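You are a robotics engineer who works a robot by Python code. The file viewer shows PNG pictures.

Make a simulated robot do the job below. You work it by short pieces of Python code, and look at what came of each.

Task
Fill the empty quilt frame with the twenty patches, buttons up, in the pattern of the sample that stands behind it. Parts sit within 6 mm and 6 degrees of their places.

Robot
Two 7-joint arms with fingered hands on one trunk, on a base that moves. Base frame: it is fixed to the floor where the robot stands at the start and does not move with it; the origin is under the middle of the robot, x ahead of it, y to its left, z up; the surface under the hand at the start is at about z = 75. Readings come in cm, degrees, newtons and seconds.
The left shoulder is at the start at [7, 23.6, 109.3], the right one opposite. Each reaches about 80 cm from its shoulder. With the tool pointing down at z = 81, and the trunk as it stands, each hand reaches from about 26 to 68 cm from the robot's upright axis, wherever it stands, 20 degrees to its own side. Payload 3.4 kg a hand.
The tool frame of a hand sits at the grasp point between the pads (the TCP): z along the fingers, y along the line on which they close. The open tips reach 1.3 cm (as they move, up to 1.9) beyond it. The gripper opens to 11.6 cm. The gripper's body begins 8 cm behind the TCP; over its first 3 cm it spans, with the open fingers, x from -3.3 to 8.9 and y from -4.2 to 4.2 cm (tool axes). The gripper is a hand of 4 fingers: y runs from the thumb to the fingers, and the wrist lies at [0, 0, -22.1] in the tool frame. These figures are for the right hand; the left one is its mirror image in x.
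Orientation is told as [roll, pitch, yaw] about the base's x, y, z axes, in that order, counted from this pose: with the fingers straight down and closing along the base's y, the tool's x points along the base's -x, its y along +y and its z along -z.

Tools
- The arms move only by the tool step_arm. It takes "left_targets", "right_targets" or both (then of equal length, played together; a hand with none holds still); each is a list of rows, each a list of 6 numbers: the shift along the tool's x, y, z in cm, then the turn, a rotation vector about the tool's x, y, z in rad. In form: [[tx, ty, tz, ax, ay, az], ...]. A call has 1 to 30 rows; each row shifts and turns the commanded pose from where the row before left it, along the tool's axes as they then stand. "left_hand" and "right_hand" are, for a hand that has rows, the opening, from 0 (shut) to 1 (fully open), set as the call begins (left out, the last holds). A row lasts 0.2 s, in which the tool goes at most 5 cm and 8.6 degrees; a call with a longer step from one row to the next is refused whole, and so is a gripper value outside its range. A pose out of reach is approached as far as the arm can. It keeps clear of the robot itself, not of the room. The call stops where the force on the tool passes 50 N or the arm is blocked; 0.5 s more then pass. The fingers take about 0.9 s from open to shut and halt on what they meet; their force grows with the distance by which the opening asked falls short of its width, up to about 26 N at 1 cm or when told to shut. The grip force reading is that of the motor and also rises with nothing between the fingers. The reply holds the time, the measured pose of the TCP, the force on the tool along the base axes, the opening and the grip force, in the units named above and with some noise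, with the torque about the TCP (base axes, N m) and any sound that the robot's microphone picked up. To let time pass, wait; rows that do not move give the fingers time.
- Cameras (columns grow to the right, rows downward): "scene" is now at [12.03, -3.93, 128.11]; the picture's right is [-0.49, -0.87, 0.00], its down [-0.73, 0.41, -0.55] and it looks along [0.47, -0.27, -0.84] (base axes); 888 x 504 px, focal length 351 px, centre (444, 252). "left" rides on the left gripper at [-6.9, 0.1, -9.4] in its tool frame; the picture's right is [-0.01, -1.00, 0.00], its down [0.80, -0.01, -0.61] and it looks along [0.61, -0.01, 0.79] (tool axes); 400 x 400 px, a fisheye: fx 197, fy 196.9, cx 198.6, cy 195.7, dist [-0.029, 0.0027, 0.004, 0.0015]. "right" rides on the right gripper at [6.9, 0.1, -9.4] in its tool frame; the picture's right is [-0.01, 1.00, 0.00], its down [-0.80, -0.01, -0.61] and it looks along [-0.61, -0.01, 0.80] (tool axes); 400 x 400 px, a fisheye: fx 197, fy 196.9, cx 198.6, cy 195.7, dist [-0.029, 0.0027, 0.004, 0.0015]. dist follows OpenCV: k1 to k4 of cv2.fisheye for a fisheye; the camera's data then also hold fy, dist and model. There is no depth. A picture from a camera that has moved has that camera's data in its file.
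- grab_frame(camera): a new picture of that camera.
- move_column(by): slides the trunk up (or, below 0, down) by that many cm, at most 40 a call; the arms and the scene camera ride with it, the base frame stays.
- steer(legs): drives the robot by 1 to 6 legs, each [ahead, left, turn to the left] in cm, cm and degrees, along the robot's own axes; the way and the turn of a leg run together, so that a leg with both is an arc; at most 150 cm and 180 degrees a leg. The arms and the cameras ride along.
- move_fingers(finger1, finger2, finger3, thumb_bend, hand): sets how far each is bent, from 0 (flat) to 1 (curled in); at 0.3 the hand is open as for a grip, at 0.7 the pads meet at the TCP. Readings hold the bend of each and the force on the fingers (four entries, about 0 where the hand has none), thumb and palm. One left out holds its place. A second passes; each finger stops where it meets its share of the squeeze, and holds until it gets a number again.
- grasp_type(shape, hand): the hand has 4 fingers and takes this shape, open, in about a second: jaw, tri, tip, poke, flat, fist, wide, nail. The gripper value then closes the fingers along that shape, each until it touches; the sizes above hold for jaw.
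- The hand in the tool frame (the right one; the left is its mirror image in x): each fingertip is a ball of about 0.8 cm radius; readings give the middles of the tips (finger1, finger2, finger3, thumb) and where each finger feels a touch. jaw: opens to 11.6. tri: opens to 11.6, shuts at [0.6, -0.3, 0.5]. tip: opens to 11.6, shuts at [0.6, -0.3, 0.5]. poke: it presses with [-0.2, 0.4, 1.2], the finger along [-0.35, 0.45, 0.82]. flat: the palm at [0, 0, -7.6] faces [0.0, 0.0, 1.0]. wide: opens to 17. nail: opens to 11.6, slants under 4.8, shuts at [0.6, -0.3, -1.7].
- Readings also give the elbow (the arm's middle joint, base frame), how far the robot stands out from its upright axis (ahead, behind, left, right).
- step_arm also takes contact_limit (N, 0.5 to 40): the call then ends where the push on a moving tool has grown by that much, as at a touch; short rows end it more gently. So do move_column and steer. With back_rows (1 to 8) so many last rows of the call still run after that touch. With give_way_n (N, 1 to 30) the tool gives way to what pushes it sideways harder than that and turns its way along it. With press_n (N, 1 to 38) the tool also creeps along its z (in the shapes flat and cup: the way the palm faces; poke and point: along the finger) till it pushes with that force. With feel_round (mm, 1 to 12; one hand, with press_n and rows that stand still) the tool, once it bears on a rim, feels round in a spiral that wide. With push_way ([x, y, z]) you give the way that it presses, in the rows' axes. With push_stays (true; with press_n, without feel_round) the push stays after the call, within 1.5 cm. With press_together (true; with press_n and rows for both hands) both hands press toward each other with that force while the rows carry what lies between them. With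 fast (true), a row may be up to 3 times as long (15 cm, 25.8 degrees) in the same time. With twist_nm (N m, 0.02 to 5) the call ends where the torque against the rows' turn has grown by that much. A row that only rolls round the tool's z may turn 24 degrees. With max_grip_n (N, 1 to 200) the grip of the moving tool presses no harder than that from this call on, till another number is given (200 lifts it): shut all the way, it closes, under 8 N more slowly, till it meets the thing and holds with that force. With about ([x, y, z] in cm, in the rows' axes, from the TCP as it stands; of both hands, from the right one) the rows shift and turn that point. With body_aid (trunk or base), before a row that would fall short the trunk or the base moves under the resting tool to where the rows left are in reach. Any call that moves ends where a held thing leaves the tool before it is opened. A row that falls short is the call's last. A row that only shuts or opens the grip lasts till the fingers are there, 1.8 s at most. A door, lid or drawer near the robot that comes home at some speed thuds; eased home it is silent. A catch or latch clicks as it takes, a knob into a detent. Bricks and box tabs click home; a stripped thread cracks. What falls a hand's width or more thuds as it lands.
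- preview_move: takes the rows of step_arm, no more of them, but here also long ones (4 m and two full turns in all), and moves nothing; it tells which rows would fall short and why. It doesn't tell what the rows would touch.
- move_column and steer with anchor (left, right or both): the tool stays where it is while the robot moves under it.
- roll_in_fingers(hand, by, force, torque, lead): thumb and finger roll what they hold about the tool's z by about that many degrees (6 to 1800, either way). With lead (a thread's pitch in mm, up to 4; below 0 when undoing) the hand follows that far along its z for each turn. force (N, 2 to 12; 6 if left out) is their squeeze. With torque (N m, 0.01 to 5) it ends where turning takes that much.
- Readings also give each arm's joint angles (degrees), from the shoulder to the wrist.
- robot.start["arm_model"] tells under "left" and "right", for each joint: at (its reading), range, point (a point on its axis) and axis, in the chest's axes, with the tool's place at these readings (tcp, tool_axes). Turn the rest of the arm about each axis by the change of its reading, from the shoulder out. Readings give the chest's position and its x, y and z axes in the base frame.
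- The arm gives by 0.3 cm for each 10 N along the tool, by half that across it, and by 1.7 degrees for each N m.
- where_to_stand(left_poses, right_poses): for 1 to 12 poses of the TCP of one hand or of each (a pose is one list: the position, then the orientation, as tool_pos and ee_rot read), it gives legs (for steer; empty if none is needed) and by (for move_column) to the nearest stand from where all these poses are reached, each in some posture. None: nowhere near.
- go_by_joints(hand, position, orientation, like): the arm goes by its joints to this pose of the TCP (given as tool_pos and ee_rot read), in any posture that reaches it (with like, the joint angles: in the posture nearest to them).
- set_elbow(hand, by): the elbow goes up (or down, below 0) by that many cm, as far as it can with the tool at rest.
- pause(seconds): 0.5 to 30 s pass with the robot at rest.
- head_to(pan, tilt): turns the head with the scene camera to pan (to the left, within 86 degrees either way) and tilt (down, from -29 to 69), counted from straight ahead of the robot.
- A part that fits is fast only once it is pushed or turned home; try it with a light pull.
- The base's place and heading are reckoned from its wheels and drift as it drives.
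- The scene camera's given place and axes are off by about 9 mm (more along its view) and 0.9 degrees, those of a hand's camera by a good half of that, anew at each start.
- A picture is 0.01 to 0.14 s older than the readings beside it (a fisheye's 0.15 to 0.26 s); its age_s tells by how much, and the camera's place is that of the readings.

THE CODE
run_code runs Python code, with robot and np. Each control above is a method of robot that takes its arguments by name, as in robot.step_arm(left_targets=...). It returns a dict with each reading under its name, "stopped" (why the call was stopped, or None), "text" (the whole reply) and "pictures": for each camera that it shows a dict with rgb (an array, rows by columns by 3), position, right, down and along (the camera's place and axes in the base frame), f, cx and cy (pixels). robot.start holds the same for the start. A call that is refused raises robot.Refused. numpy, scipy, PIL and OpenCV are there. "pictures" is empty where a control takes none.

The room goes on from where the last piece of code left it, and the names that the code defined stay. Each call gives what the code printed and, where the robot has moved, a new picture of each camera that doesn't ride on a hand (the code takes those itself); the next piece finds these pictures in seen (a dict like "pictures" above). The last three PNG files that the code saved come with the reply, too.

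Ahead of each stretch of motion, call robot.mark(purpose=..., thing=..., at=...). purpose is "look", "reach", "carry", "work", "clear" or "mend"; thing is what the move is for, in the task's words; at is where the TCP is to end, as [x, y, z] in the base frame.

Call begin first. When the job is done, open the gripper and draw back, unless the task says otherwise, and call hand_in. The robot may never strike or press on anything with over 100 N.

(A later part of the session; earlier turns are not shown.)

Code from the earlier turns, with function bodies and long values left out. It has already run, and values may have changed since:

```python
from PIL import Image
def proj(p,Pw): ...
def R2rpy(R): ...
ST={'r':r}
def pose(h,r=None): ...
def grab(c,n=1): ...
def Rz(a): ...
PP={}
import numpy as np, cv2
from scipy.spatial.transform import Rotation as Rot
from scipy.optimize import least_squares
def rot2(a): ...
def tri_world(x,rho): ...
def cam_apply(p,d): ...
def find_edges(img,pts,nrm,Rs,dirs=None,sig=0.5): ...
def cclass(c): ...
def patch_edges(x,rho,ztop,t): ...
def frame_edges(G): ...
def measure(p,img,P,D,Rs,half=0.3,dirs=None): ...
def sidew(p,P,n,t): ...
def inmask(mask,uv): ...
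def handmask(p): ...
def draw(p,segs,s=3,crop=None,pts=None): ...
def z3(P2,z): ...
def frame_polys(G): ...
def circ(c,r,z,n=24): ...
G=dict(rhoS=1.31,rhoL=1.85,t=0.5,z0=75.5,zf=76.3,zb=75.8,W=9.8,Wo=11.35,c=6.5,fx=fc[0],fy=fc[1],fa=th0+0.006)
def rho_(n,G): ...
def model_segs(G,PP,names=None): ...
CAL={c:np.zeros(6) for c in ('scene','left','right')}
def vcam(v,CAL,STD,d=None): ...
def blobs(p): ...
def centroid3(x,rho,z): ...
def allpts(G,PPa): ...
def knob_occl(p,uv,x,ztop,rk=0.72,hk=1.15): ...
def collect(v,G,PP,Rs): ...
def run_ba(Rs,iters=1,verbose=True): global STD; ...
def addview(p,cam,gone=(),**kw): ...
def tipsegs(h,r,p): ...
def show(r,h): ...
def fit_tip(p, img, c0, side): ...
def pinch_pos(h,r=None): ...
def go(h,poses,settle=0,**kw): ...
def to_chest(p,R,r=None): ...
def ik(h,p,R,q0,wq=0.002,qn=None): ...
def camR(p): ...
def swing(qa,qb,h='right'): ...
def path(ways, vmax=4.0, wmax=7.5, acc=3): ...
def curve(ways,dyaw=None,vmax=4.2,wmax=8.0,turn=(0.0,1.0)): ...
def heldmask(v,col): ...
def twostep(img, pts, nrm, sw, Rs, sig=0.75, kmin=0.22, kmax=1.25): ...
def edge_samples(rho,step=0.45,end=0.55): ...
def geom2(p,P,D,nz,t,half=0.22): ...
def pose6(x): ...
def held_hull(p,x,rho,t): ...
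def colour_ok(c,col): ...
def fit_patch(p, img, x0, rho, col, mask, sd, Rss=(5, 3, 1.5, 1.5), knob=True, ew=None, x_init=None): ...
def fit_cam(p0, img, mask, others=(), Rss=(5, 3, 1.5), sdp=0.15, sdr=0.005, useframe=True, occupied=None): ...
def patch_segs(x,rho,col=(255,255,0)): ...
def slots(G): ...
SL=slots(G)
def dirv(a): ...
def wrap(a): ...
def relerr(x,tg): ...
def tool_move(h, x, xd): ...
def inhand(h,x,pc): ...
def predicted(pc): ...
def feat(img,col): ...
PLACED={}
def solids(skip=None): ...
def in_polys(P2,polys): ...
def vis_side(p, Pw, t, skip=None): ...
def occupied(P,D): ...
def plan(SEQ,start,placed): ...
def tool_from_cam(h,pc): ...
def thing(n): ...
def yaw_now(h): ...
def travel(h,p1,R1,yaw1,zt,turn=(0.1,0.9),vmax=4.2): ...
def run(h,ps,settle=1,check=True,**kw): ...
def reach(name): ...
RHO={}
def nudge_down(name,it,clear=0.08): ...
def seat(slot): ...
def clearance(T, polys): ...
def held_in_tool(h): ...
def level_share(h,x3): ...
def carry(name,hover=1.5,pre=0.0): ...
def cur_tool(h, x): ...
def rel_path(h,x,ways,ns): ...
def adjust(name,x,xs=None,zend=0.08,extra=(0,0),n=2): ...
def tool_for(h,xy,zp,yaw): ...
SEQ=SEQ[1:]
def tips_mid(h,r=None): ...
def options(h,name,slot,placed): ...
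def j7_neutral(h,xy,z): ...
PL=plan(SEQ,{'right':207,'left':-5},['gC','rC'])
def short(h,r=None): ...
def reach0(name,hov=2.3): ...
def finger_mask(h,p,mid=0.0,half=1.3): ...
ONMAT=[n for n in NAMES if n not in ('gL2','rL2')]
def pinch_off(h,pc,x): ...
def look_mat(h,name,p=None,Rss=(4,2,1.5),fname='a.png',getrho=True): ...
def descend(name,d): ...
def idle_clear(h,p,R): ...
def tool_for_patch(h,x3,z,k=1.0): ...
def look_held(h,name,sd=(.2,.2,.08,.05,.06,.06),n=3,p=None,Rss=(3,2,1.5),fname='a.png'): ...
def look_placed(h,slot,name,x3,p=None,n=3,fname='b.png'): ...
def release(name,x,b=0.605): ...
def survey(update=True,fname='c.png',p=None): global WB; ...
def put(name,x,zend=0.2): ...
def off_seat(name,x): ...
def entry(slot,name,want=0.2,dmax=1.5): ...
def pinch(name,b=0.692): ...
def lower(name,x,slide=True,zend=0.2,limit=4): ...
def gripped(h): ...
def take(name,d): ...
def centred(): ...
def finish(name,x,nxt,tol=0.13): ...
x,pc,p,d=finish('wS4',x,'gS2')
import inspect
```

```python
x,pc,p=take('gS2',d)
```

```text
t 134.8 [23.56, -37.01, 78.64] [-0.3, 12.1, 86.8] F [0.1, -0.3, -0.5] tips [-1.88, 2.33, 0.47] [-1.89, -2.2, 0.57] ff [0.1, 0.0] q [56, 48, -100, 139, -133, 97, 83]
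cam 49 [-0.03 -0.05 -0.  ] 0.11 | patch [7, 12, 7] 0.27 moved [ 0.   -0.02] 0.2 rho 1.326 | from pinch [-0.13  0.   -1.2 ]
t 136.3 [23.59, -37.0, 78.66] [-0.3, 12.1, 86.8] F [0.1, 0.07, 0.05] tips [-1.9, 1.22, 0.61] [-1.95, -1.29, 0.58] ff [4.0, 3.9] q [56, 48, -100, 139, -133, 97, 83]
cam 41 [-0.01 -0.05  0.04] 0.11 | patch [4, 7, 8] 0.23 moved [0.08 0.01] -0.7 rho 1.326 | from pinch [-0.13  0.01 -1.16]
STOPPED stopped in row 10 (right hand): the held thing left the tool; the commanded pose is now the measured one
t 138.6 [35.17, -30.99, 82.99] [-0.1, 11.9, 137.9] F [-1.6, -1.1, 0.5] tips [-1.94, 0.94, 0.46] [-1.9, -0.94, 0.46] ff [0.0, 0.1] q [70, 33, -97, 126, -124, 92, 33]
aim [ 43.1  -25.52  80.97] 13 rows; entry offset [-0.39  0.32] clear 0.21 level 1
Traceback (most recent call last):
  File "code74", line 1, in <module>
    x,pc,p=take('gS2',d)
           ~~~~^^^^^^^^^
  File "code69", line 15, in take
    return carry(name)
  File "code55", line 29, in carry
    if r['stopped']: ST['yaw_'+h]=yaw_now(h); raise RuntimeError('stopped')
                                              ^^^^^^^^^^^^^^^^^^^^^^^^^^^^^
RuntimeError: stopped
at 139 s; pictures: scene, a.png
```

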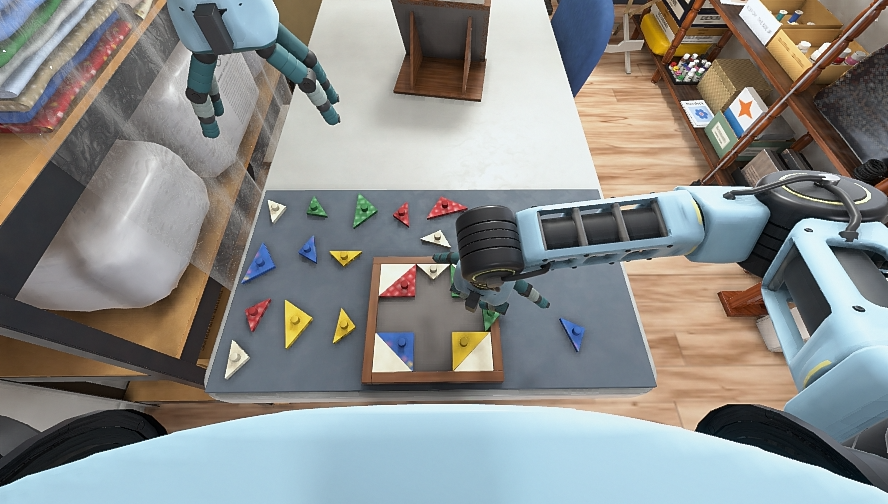

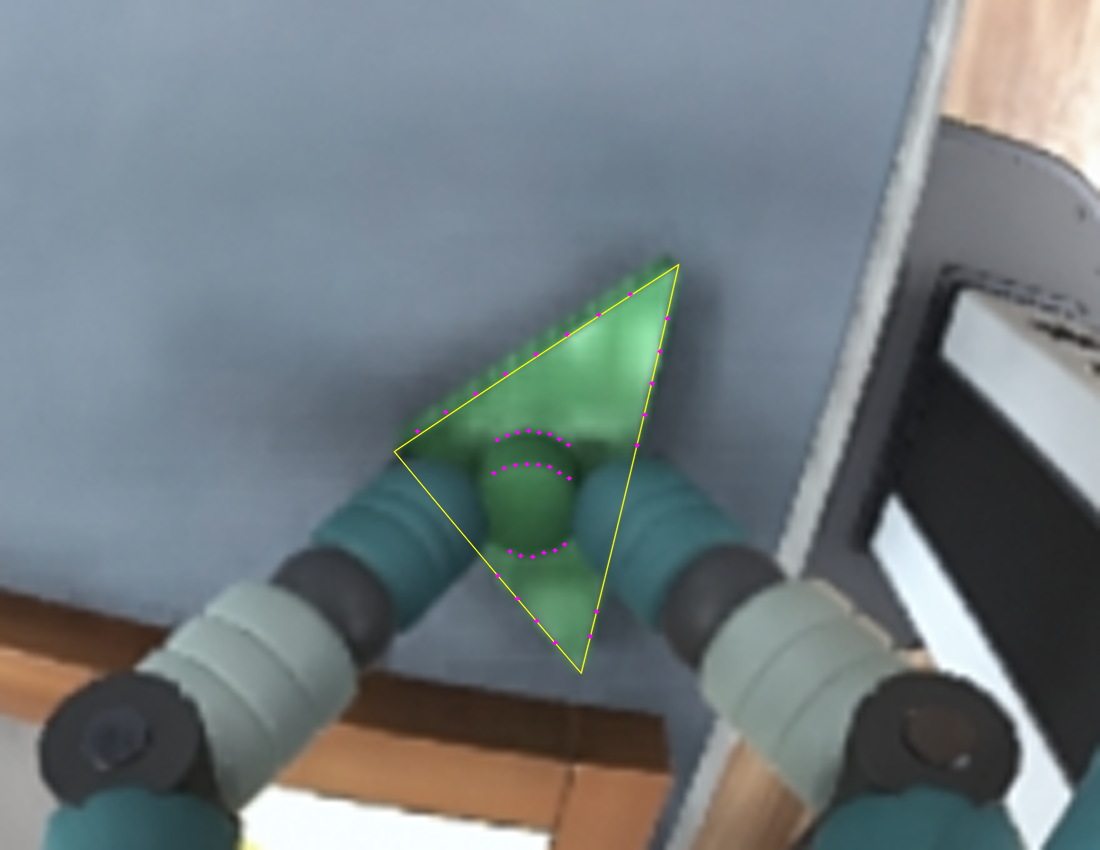

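```python
p=grab('right',3)
Image.fromarray(p['rgb'].astype(np.uint8)).resize((1000,1000),Image.BICUBIC).save('a.png')
s=grab('scene',3)
Image.fromarray(s['rgb'].astype(np.uint8)).crop((350,230,570,400)).resize((1100,850),Image.BICUBIC).save('b.png')
print(ST['r']['text'])
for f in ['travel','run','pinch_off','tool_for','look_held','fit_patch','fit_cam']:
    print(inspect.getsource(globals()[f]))
```

```text
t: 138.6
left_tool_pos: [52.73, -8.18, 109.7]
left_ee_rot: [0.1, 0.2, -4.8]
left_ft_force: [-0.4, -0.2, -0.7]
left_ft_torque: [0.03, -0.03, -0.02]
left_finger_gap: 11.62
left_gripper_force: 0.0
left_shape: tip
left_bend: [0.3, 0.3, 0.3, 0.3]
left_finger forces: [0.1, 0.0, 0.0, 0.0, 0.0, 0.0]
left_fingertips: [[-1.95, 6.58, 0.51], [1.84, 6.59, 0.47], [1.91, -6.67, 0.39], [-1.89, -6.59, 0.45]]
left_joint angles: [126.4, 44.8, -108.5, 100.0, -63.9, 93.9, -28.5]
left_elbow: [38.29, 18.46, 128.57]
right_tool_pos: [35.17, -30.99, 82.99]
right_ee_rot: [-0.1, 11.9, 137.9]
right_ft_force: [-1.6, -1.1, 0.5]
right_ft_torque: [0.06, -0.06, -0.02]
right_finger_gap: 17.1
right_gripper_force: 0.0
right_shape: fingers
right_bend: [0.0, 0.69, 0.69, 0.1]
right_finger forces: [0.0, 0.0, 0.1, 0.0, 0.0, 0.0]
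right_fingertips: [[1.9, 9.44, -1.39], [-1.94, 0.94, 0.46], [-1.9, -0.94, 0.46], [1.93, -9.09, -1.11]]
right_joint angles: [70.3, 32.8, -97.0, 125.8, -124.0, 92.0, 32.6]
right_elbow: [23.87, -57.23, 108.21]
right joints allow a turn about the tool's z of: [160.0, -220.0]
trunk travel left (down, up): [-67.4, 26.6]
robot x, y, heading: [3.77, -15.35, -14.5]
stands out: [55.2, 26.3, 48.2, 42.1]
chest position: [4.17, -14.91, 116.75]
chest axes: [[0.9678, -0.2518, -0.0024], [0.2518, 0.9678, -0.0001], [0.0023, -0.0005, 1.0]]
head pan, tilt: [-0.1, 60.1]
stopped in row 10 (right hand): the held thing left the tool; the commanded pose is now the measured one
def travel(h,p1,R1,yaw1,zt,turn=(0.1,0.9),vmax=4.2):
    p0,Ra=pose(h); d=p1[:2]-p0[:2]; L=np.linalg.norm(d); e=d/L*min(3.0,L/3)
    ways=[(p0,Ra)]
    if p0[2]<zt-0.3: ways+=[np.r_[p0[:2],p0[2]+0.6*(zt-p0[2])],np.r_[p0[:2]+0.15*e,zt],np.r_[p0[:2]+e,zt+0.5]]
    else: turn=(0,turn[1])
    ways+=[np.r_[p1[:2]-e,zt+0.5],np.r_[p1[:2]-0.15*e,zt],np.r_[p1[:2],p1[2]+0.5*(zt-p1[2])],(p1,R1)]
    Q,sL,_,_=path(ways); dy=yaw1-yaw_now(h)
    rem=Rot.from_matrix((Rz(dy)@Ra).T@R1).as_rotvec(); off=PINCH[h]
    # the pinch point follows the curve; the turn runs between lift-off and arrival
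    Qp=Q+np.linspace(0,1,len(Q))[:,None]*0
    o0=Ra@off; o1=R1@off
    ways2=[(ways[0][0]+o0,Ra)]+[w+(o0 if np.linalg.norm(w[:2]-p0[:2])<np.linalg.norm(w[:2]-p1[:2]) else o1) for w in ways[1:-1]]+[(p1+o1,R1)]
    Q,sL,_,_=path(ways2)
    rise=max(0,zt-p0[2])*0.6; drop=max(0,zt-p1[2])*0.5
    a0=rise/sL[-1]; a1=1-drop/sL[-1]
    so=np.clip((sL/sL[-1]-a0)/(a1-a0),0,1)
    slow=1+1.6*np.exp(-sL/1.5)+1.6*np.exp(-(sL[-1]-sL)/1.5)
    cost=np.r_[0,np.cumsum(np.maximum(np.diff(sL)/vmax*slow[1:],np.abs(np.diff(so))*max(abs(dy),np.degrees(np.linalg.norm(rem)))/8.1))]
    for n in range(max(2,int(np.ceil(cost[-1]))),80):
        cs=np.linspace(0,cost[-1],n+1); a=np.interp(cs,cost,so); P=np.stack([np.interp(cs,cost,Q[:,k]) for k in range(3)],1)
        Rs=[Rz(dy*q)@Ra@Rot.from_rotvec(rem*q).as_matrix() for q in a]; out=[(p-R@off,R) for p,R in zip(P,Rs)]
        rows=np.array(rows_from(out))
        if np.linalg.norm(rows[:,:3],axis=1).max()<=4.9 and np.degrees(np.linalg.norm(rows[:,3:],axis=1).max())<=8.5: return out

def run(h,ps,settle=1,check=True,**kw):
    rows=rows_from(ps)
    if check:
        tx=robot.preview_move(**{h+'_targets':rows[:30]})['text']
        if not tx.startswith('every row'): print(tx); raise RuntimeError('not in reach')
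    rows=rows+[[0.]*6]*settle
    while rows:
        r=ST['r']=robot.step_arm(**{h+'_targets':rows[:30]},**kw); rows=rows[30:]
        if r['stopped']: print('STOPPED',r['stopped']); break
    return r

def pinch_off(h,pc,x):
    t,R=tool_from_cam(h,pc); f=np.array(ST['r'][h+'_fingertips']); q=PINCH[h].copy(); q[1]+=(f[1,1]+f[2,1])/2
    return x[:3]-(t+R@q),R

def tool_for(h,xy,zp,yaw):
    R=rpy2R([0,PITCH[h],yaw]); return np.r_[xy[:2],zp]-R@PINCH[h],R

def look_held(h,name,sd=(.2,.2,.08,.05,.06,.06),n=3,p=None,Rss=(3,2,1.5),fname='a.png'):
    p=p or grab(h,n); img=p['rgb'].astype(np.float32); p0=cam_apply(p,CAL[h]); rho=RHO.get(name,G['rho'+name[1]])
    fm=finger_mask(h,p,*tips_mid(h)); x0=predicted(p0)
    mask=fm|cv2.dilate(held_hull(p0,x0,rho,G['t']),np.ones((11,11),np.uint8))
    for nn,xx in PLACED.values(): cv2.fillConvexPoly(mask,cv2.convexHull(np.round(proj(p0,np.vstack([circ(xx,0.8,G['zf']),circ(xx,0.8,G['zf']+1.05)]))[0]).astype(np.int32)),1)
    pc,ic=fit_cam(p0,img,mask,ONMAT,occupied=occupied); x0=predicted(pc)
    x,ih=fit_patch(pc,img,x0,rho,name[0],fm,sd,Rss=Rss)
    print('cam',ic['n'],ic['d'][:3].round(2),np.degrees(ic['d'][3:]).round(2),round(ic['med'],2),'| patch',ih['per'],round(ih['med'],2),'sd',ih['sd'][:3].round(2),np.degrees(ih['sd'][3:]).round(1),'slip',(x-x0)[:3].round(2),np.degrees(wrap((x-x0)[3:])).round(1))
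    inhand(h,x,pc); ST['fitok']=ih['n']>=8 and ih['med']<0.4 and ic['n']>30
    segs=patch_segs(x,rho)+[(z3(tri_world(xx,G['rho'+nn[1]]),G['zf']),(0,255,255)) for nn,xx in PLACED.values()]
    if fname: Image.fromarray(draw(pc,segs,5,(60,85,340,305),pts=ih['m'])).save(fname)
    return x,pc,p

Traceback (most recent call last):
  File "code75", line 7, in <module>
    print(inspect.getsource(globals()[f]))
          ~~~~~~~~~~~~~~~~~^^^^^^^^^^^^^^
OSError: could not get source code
at 139 s; pictures: a.png, b.png
```

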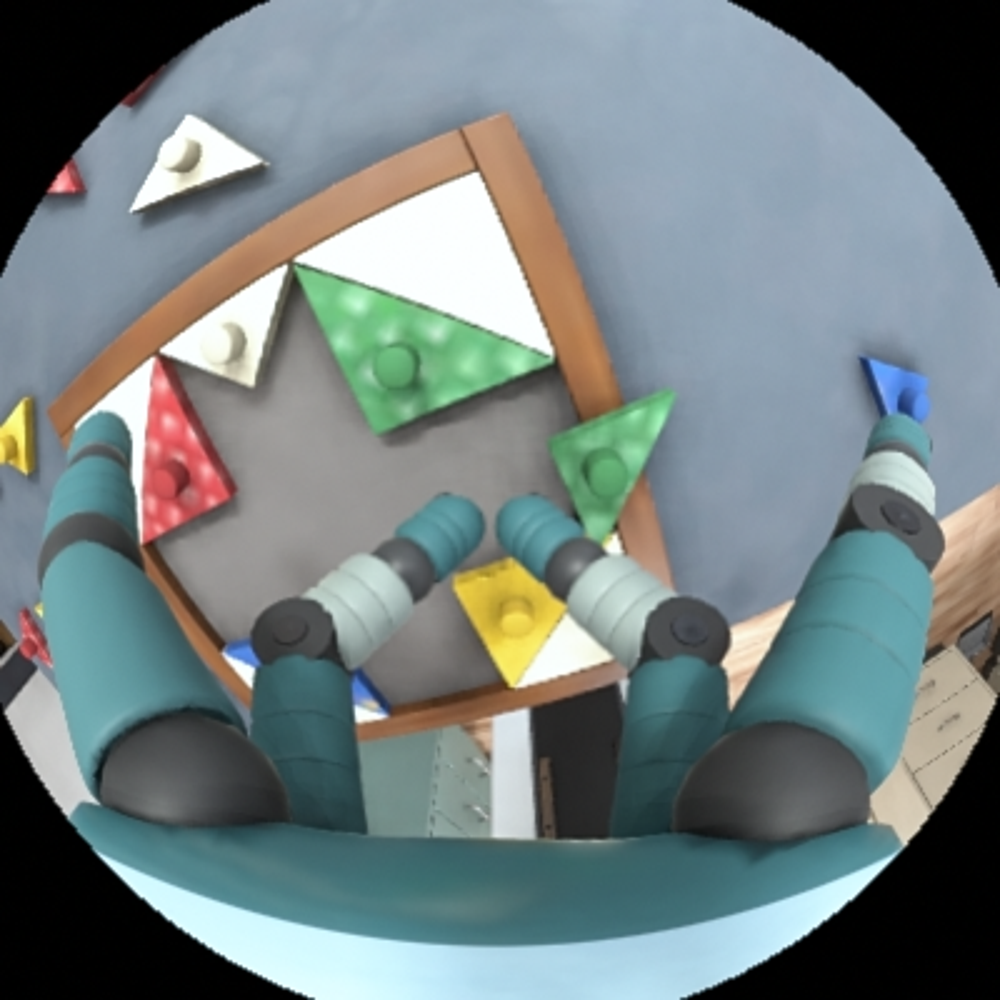

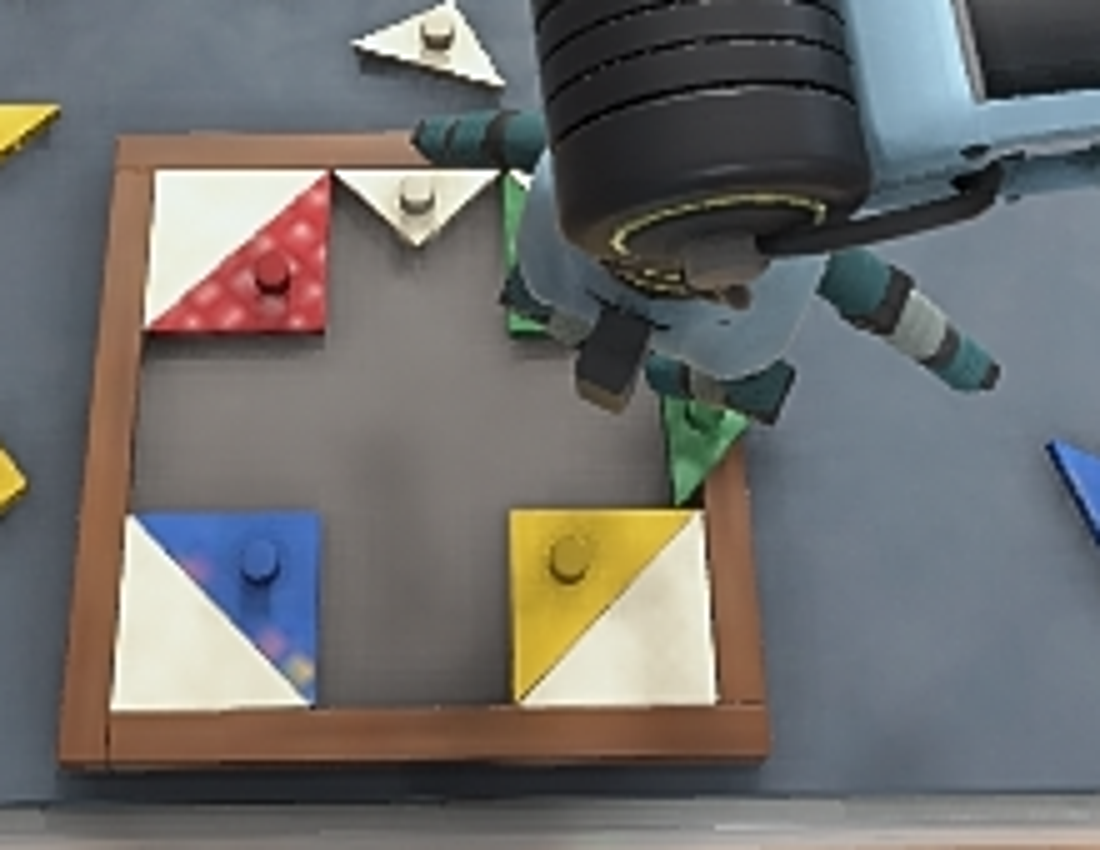

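```python
h='right'; name='gS2'
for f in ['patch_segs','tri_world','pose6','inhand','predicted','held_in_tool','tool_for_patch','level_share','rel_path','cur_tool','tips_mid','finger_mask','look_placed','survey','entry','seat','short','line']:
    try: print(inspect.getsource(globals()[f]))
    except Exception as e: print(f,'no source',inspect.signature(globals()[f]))
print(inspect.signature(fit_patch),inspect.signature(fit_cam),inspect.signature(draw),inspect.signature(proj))
img=p['rgb'].astype(np.float32); p0=cam_apply(p,CAL[h]); fm=finger_mask(h,p,*tips_mid(h))
m2=fm.copy(); cv2.fillConvexPoly(m2,np.array([[214,172],[275,150],[272,175],[245,225],[232,222]],np.int32),1)
pc,ic=fit_cam(p0,img,m2,ONMAT,occupied=occupied); print(ic['n'],ic['d'].round(3),ic['med'])
rho=RHO[name]; print(tri_world(np.array([0,0,0.]),rho))
```

```text
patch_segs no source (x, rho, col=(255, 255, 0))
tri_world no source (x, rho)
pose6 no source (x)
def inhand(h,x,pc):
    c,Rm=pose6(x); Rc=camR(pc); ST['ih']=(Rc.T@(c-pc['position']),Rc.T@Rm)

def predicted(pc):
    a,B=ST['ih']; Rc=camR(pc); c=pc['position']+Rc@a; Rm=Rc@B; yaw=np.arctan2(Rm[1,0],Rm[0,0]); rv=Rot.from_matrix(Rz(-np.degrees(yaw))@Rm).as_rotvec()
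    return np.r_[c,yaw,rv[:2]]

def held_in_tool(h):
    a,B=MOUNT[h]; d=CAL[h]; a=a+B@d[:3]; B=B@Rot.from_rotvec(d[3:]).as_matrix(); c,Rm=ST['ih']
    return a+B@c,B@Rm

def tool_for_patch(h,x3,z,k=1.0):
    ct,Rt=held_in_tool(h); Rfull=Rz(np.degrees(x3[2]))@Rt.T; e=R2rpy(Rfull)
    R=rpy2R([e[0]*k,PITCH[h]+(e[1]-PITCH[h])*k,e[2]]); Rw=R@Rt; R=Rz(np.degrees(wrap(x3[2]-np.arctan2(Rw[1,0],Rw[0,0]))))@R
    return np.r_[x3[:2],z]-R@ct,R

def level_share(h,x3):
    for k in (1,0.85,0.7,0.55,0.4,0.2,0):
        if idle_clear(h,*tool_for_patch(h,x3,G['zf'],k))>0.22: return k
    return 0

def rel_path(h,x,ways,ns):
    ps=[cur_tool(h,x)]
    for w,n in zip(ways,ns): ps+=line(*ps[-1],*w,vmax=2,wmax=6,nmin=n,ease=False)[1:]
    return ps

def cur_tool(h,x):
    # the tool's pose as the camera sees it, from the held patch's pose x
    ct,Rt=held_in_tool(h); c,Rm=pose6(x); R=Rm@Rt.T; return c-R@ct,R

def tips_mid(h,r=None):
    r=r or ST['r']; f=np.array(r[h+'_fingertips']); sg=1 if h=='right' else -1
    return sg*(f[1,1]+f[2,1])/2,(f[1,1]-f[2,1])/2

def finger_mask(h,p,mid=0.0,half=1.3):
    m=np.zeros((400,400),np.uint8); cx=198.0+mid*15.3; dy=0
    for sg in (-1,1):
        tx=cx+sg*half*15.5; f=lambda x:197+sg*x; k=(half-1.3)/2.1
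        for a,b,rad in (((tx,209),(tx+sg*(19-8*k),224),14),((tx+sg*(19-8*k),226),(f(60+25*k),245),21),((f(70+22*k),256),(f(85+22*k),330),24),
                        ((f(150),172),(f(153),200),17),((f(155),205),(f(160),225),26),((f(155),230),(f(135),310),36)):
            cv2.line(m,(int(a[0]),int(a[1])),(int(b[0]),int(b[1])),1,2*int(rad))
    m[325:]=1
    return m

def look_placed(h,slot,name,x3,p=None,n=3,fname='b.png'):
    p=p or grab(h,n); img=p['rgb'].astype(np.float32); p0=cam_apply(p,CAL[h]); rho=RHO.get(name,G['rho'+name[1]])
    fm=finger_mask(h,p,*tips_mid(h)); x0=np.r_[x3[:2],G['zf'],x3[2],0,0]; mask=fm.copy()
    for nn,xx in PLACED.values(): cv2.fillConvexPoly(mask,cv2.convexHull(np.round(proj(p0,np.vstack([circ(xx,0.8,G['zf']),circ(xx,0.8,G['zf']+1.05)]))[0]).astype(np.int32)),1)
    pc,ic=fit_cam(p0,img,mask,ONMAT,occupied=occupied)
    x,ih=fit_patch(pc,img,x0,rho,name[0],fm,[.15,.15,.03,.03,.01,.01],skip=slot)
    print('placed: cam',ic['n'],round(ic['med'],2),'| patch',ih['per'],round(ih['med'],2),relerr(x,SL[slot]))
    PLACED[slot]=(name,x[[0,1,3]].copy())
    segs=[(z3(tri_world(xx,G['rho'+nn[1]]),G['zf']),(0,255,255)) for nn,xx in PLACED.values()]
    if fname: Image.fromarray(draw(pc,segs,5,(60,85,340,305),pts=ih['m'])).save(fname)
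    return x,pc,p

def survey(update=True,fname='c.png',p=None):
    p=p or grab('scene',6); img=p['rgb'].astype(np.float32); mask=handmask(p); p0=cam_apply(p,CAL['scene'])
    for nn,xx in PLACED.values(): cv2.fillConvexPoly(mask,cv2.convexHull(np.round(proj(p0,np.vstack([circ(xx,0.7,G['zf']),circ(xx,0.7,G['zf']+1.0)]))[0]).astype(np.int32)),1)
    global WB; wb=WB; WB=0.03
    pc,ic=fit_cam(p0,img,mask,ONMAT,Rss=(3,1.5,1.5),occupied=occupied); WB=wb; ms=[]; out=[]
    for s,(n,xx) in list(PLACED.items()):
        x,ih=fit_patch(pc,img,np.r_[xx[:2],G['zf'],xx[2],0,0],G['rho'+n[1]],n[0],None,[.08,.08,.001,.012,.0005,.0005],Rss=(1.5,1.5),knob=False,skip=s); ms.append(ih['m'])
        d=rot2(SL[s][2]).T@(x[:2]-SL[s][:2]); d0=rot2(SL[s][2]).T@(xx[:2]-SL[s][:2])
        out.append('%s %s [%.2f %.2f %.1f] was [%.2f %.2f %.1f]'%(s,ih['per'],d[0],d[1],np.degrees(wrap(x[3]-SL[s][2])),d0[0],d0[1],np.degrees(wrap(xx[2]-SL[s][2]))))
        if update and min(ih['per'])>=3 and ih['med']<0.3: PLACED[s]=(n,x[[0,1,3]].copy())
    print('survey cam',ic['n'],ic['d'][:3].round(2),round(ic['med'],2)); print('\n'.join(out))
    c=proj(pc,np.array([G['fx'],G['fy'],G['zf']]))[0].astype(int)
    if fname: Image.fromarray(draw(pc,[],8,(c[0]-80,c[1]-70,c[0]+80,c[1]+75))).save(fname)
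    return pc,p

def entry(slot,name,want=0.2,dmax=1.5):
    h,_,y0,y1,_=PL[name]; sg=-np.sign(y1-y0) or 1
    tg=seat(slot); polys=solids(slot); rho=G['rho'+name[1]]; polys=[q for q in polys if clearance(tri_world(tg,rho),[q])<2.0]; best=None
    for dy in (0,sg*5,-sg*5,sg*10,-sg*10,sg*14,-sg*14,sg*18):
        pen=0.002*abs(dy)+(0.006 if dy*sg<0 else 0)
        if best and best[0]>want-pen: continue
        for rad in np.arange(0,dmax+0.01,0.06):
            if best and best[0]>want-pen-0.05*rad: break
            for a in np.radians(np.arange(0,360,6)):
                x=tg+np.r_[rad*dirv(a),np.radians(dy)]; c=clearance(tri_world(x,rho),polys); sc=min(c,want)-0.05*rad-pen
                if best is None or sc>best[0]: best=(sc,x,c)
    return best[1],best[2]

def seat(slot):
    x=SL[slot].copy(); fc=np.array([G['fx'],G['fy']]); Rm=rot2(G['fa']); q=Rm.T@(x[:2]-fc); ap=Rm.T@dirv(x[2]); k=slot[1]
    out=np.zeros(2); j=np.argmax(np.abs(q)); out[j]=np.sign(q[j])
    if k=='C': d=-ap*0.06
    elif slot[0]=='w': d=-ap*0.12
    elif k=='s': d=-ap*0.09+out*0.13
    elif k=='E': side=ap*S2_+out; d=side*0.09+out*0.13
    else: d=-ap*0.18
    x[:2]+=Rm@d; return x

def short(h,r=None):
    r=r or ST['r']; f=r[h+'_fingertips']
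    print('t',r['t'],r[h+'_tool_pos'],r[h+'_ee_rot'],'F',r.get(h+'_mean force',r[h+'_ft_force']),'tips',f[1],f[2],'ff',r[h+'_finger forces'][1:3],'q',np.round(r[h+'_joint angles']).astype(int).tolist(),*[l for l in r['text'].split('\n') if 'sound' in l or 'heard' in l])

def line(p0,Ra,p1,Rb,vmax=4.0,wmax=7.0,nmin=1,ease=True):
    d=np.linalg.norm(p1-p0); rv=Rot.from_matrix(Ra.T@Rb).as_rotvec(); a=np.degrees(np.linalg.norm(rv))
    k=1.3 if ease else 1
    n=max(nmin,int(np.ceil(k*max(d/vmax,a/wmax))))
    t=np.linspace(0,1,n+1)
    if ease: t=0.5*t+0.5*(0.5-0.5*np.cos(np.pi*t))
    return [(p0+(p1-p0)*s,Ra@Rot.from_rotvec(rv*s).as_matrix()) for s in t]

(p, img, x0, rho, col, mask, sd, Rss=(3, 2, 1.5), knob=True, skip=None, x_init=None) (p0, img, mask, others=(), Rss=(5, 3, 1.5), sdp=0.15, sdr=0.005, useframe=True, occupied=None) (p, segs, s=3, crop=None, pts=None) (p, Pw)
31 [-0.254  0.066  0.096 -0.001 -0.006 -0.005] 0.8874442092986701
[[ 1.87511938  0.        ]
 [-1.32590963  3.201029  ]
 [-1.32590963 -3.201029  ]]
at 139 s; pictures: none, as the robot has not moved
```

```python
p=grab('right',4); img=p['rgb'].astype(np.float32); p0=cam_apply(p,CAL[h]); fm=finger_mask(h,p,*tips_mid(h))
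m2=fm.copy(); cv2.fillConvexPoly(m2,np.array([[214,172],[275,150],[272,175],[245,225],[232,222]],np.int32),1)
pc,ic=fit_cam(p0,img,m2,ONMAT,Rss=(8,5,3,2,1.5),sdp=0.3,sdr=0.01,occupied=occupied); print(ic['n'],ic['d'].round(3),ic['med'],ic.keys())
segs=[(z3(tri_world(xx,G['rho'+nn[1]]),G['zf']),(0,255,255)) for nn,xx in PLACED.values()]+[(z3(tri_world(PP[n],G['rho'+n[1]]),G['z0']+G['t']),(255,0,255)) for n in ONMAT]
Image.fromarray(draw(pc,segs,3,(0,0,400,330),pts=ic.get('m'))).save('a.png')
print(p0['position'],pc['position'],G)
```

```text
92 [-2.063e+00 -3.490e-01 -1.920e-01 -2.000e-03  4.700e-02 -9.700e-02] 0.14889470914418318 dict_keys(['n', 'd', 'med', 'm'])
[ 38.32014188 -33.99855646  92.84994066] [ 40.00607086 -32.74426601  92.88095719] {'rhoS': 1.343717528767455, 'rhoL': 1.9062376704872401, 't': 0.7001314204154482, 'z0': 75.93919253372464, 'zf': 77.4260412604336, 'zb': 75.8, 'W': 9.986958746098557, 'Wo': 11.518488061588007, 'c': 6.719658128383721, 'fx': 35.96854610151939, 'fy': -22.212560584917487, 'fa': -0.2488492985824455, 'Wc': 9.892559001784122}
at 139 s; pictures: a.png
```

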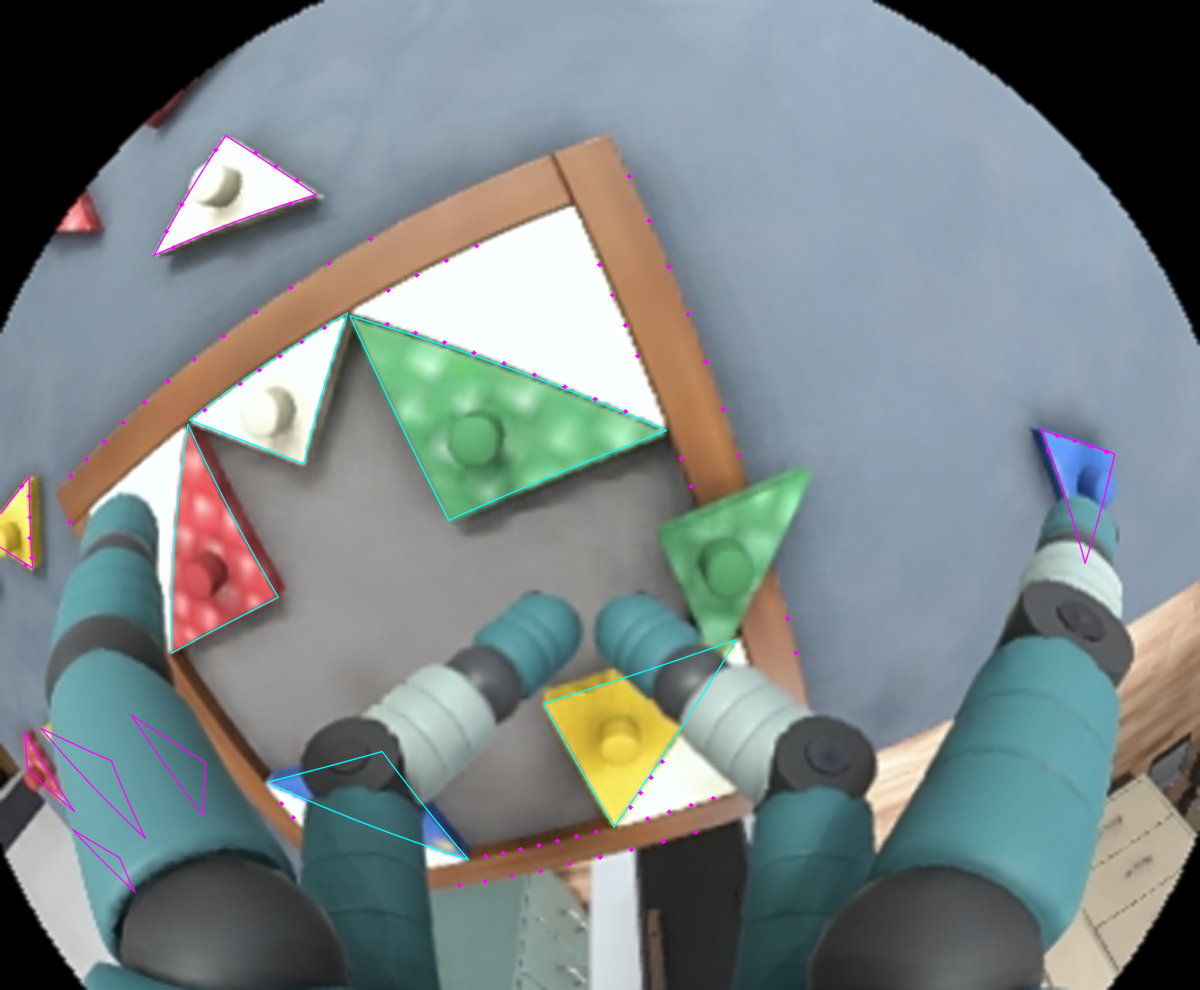

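```python
g=robot.grab_frame(camera='right'); print(g['text']); print({k:v for k,v in g['pictures']['right'].items() if k!='rgb'})
print(p['position'])
```

```text
taken
{'position': array([ 38.78, -34.27,  93.62]), 'right': array([-0.6777, -0.7353, -0.0043]), 'down': array([-0.665 ,  0.6105,  0.4302]), 'along': array([-0.3136,  0.2945, -0.9027]), 'f': 197.0, 'cx': 198.6, 'cy': 195.7, 'fy': 196.9, 'dist': array([-0.029 ,  0.0027,  0.004 ,  0.0015]), 'model': 'fisheye', 'age_s': 0.227}
[ 38.78 -34.27  93.62]
at 139 s; pictures: none, as the robot has not moved
```

```python
robot.mark(purpose='mend',thing='small green patch that slipped onto the frame rail',at=[33.5,-31.5,80.0])
r=ST['r']=robot.move_fingers(finger2=0.605,finger3=0.605,hand='right'); short('right')
ST['yaw_right']=yaw_now('right'); print(ST['yaw_right'])
p=grab('right',4); img=p['rgb'].astype(np.float32); p0=cam_apply(p,CAL[h]); fm=finger_mask(h,p,*tips_mid(h))
Image.fromarray(draw(p0,[],3,(0,0,400,330))).save('a.png')
```

```text
t 140.1 [35.08, -31.05, 83.13] [0.0, 12.1, 137.5] F [-0.03, -0.18, 0.13] tips [-1.98, 2.25, 0.44] [-1.93, -2.08, 0.5] ff [0.0, 0.0] q [70, 33, -97, 126, -124, 92, 33]
137.5
at 140 s; pictures: scene, a.png
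```

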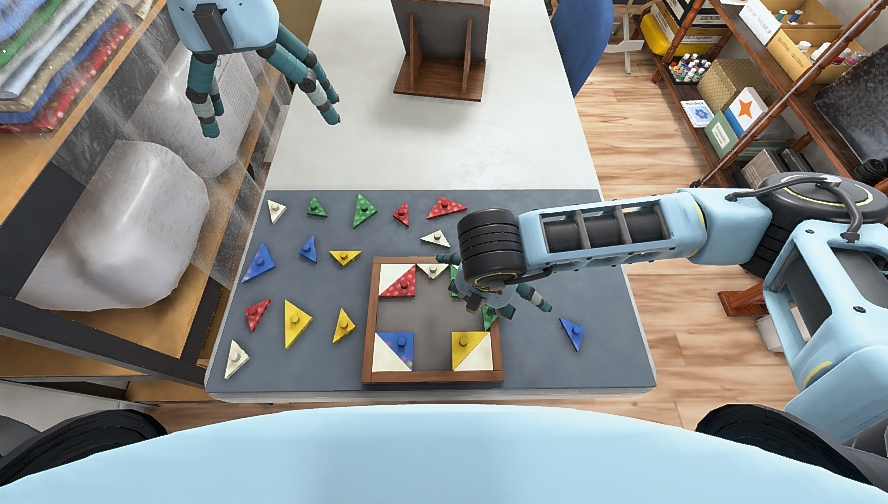

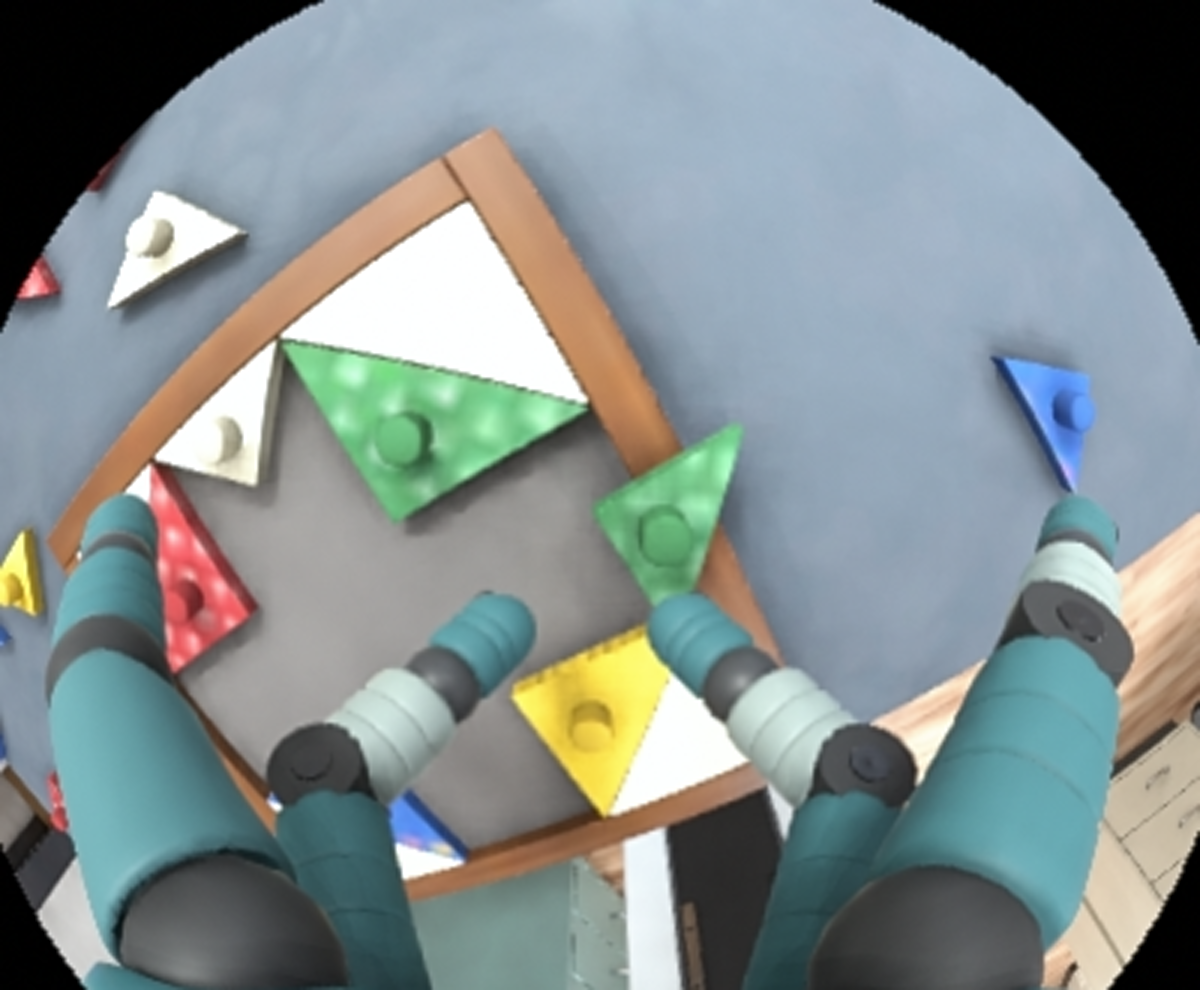

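```python
m2=fm.copy(); cv2.fillConvexPoly(m2,np.array([[194,169],[249,136],[250,160],[236,205],[215,205]],np.int32),1)
pc,ic=fit_cam(p0,img,m2,ONMAT,occupied=occupied); print(ic['n'],ic['d'].round(3),ic['med'])
rho=RHO[name]; T0=np.c_[tri_world(np.zeros(3),rho),np.zeros(3)]
obs=np.array([[596,511],[741,424]])/3-0.33; kn=np.array([665,538])/3-0.33
best=[]
for order in (1,2):
    def res(q):
        c,Rm=pose6(q); P=np.vstack([T0[0],T0[order],[0,0,1.0]])@Rm.T+c
        return np.r_[(proj(pc,P)[0]-np.vstack([obs,kn])).ravel(),(q[2]-78.1)/0.3,q[4]/0.2,q[5]/0.2]
    for y in (0,1.5,3,4.5):
        s=least_squares(res,np.r_[34,-31,78.1,y,0,0]); best.append((s.cost,order,s.x))
best.sort(key=lambda b:b[0]); print(best[0]); x0=best[0][2]
x,ih=fit_patch(pc,img,x0,rho,'g',fm,[.3,.3,.3,.1,.2,.2],Rss=(4,3,2,1.5)); print(x[:3].round(2),np.degrees(x[3:]).round(1),ih['per'],ih['med'],ih['sd'].round(3))
q=rot2(G['fa']).T@(x[:2]-[G['fx'],G['fy']]); print('in frame',q,G['W'],G['Wo'])
c,Rm=pose6(x); P=(T0-[0,0,G['t']])@Rm.T+c; print('bottom corners',np.c_[(P[:,:2]-[G['fx'],G['fy']])@rot2(G['fa']),P[:,2]].round(2),'normal',Rm[:,2].round(3))
Image.fromarray(draw(pc,patch_segs(x,rho),8,(160,110,290,230),pts=ih['m'])).save('a.png')
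xF=x.copy()
```

```text
101 [ 0.134 -0.104  0.232  0.001 -0.001 -0.   ] 0.17348472918341487
(np.float64(0.18443042918427052), 2, array([ 3.30951359e+01, -3.19241842e+01,  7.80128767e+01,  6.19588214e-01,
        2.39609944e-02,  7.00507283e-02]))
[ 33.2  -31.89  78.31] [33.9 -0.1  1.9] [6, 9, 6] 0.14669612643059213 [0.032 0.019 0.083 0.009 0.026 0.031]
in frame [ -0.30167888 -10.06437449] 9.986958746098557 11.518488061588007
bottom corners [[  0.93  -8.69  77.54]
 [ -3.59  -8.94  77.64]
 [  1.19 -13.2   77.66]] normal [0.027 0.021 0.999]
at 140 s; pictures: a.png
```

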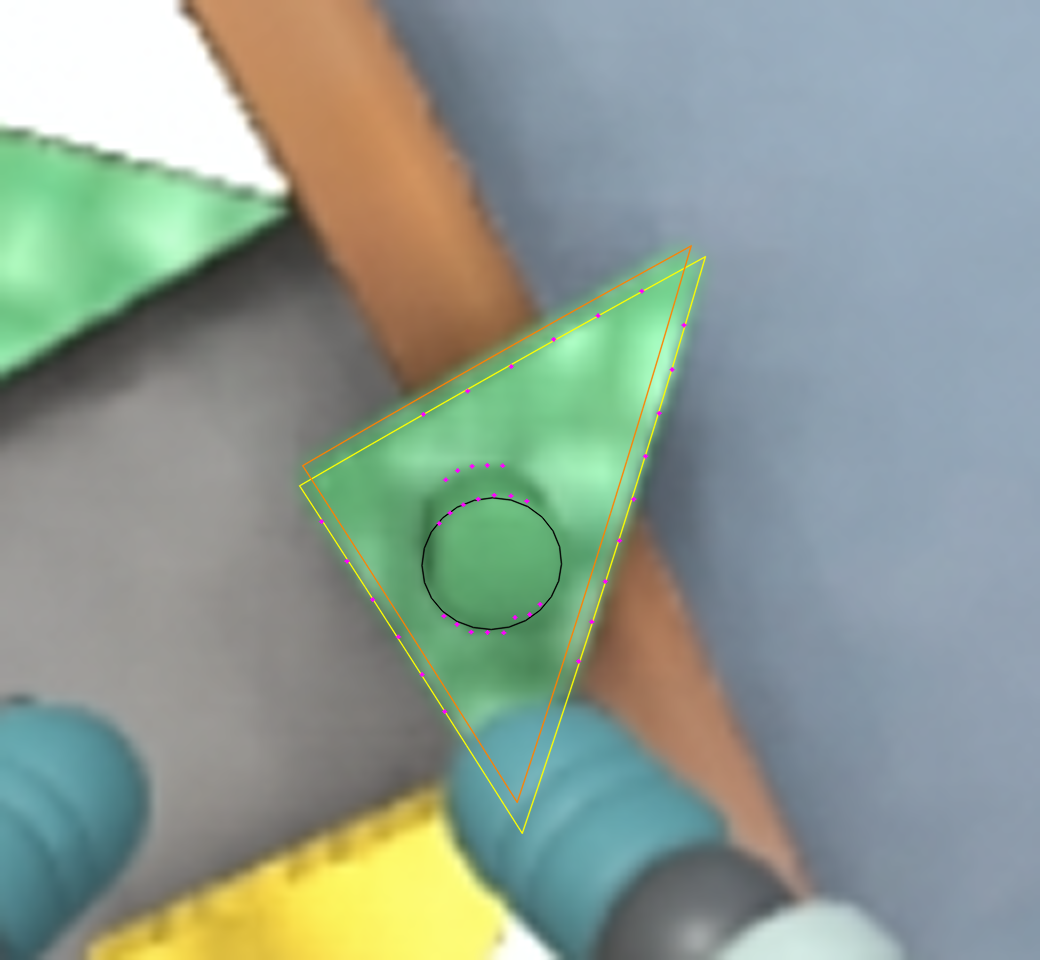

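```python
ZT={'gS2':G['zf']+G['t']}
def ztop(name): return ZT.get(name,G['z0']+G['t'])
def look_mat(h,name,p=None,Rss=(4,2,1.5),fname='a.png',getrho=True):
    p=p or grab(h,3); img=p['rgb'].astype(np.float32); rho=RHO.get(name,G['rho'+name[1]]); fm=finger_mask(h,p,*tips_mid(h)); zt=ztop(name); p0=cam_apply(p,CAL[h]); mask=fm.copy()
    if name in ZT: mask|=cv2.dilate(held_hull(p0,np.r_[PP[name][:2],zt,PP[name][2],0,0],rho,G['t']),np.ones((11,11),np.uint8))
    pc,ic=fit_cam(p0,img,mask,[n for n in ONMAT if n!=name],occupied=occupied)
    x,ih=fit_patch(pc,img,np.r_[PP[name][:2],zt,PP[name][2],0,0],rho,name[0],fm,[.3,.3,.03,.04,.004,.004],Rss=Rss)
    if getrho and min(ih['per'])>=3:
        Pl,m,nn,w,k=ih['raw']
        def res(q):
            P=Pl.copy(); P[:k,:2]*=q[3]; c,Rm=pose6(np.r_[q[:2],zt,q[2],0,0]); return ((proj(pc,P@Rm.T+c)[0]-m)*nn).sum(1)*w
        s=least_squares(res,np.r_[x[:2],x[3],1],loss='soft_l1',f_scale=0.2); x=np.r_[s.x[:2],zt,s.x[2],0,0]
        RHO[name]=rho=float(np.clip(rho*s.x[3],G['rho'+name[1]]-0.03,G['rho'+name[1]]+0.03))
    d,R=pinch_off(h,pc,x); it=Rz(-R2rpy(R)[2])@d
    print('cam',ic['n'],ic['d'][:3].round(2),round(ic['med'],2),'| patch',ih['per'],round(ih['med'],2),'moved',(x[:2]-PP[name][:2]).round(2),round(np.degrees(wrap(x[3]-PP[name][2])),1),'rho',round(rho,3),'| from pinch',it.round(2))
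    if fname: Image.fromarray(draw(pc,patch_segs(x,rho)[:1],5,(90,105,310,275),pts=ih['m'])).save(fname)
    PP[name]=x[[0,1,3]].copy(); inhand(h,x,pc); ST['it']=it; ST['fitok']=ih['n']>=8 and ih['med']<0.45
    return x,pc,p,d
yaw_old=np.degrees(PP['gS2'][2])
x,ih=fit_patch(pc,img,np.r_[xF[:2],ZT['gS2'],xF[3],0,0],rho,'g',fm,[.3,.3,.02,.1,.01,.01],Rss=(3,2,1.5)); print(x,ih['med'])
PP['gS2']=x[[0,1,3]].copy()
y0=175.74-np.degrees(wrap(SL['gs'][2]-x[3])); print('old patch yaw',yaw_old,'slot',np.degrees(SL['gs'][2]),'pick yaw for same offset',y0)
y0=round(y0+10,1); PL['gS2']=('right','gs',y0,185.74,110)
p1,R1=tool_for(h,PP[name],ZT[name]+2.3,y0); print(p1,pose(h)[0])
print([ (yy,round(idle_clear(h,*tool_for(h,SL['gs'],G['zf']+1.15,yy)),2)) for yy in (165,175,185,195)], round(idle_clear(h,*tool_for(h,PP[name],ZT[name]+1.1,y0)),2))
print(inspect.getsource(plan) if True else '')
```

```text
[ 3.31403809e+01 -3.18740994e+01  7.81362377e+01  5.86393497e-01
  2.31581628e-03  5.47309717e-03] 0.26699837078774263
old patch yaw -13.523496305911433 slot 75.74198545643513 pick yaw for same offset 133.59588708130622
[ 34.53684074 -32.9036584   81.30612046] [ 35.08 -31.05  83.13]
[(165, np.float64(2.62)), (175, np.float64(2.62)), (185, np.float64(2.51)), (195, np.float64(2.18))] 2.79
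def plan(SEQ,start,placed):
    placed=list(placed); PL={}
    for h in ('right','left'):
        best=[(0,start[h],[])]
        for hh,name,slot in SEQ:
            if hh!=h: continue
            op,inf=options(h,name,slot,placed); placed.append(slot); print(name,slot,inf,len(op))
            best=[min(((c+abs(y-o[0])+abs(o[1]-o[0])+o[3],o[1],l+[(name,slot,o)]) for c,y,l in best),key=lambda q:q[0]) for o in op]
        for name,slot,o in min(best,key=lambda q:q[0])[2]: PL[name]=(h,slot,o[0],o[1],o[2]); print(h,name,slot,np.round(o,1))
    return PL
at 140 s; pictures: none, as the robot has not moved
```

```python
y0=133.6; PL['gS2']=('right','gs',y0,175.74,100)
p1,R1=tool_for(h,PP[name],ZT[name]+2.3,y0); p0_,Ra=pose(h)
robot.mark(purpose='mend',thing='small green patch that slipped onto the frame rail',at=[float(q) for q in p1-[0,0,1.1]])
Rr=R1
ps=[(p0_,Ra)]+[(p0_+(p1-p0_)*np.array([a,a,b]),Ra@Rot.from_rotvec(Rot.from_matrix(Ra.T@R1).as_rotvec()*a).as_matrix()) for a,b in ((0.4,0.2),(0.85,0.65),(1,1))]
r=run(h,ps,settle=2); short(h); ST['yaw_right']=y0
x,pc,p,d=look_mat(h,name,getrho=False)
```

```text
t 141.2 [34.13, -33.18, 81.3] [0.0, 11.9, 133.6] F [0.1, -0.13, -0.08] tips [-1.98, 2.25, 0.44] [-1.91, -2.32, 0.58] ff [0.1, 0.1] q [68, 37, -99, 127, -127, 90, 35]
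cam 100 [-0.1   0.04 -0.01] 0.16 | patch [8, 12, 8] 0.2 moved [ 0.02 -0.02] 0.2 rho 1.326 | from pinch [-0.13  0.02 -2.37]
at 141 s; pictures: scene, a.png
```

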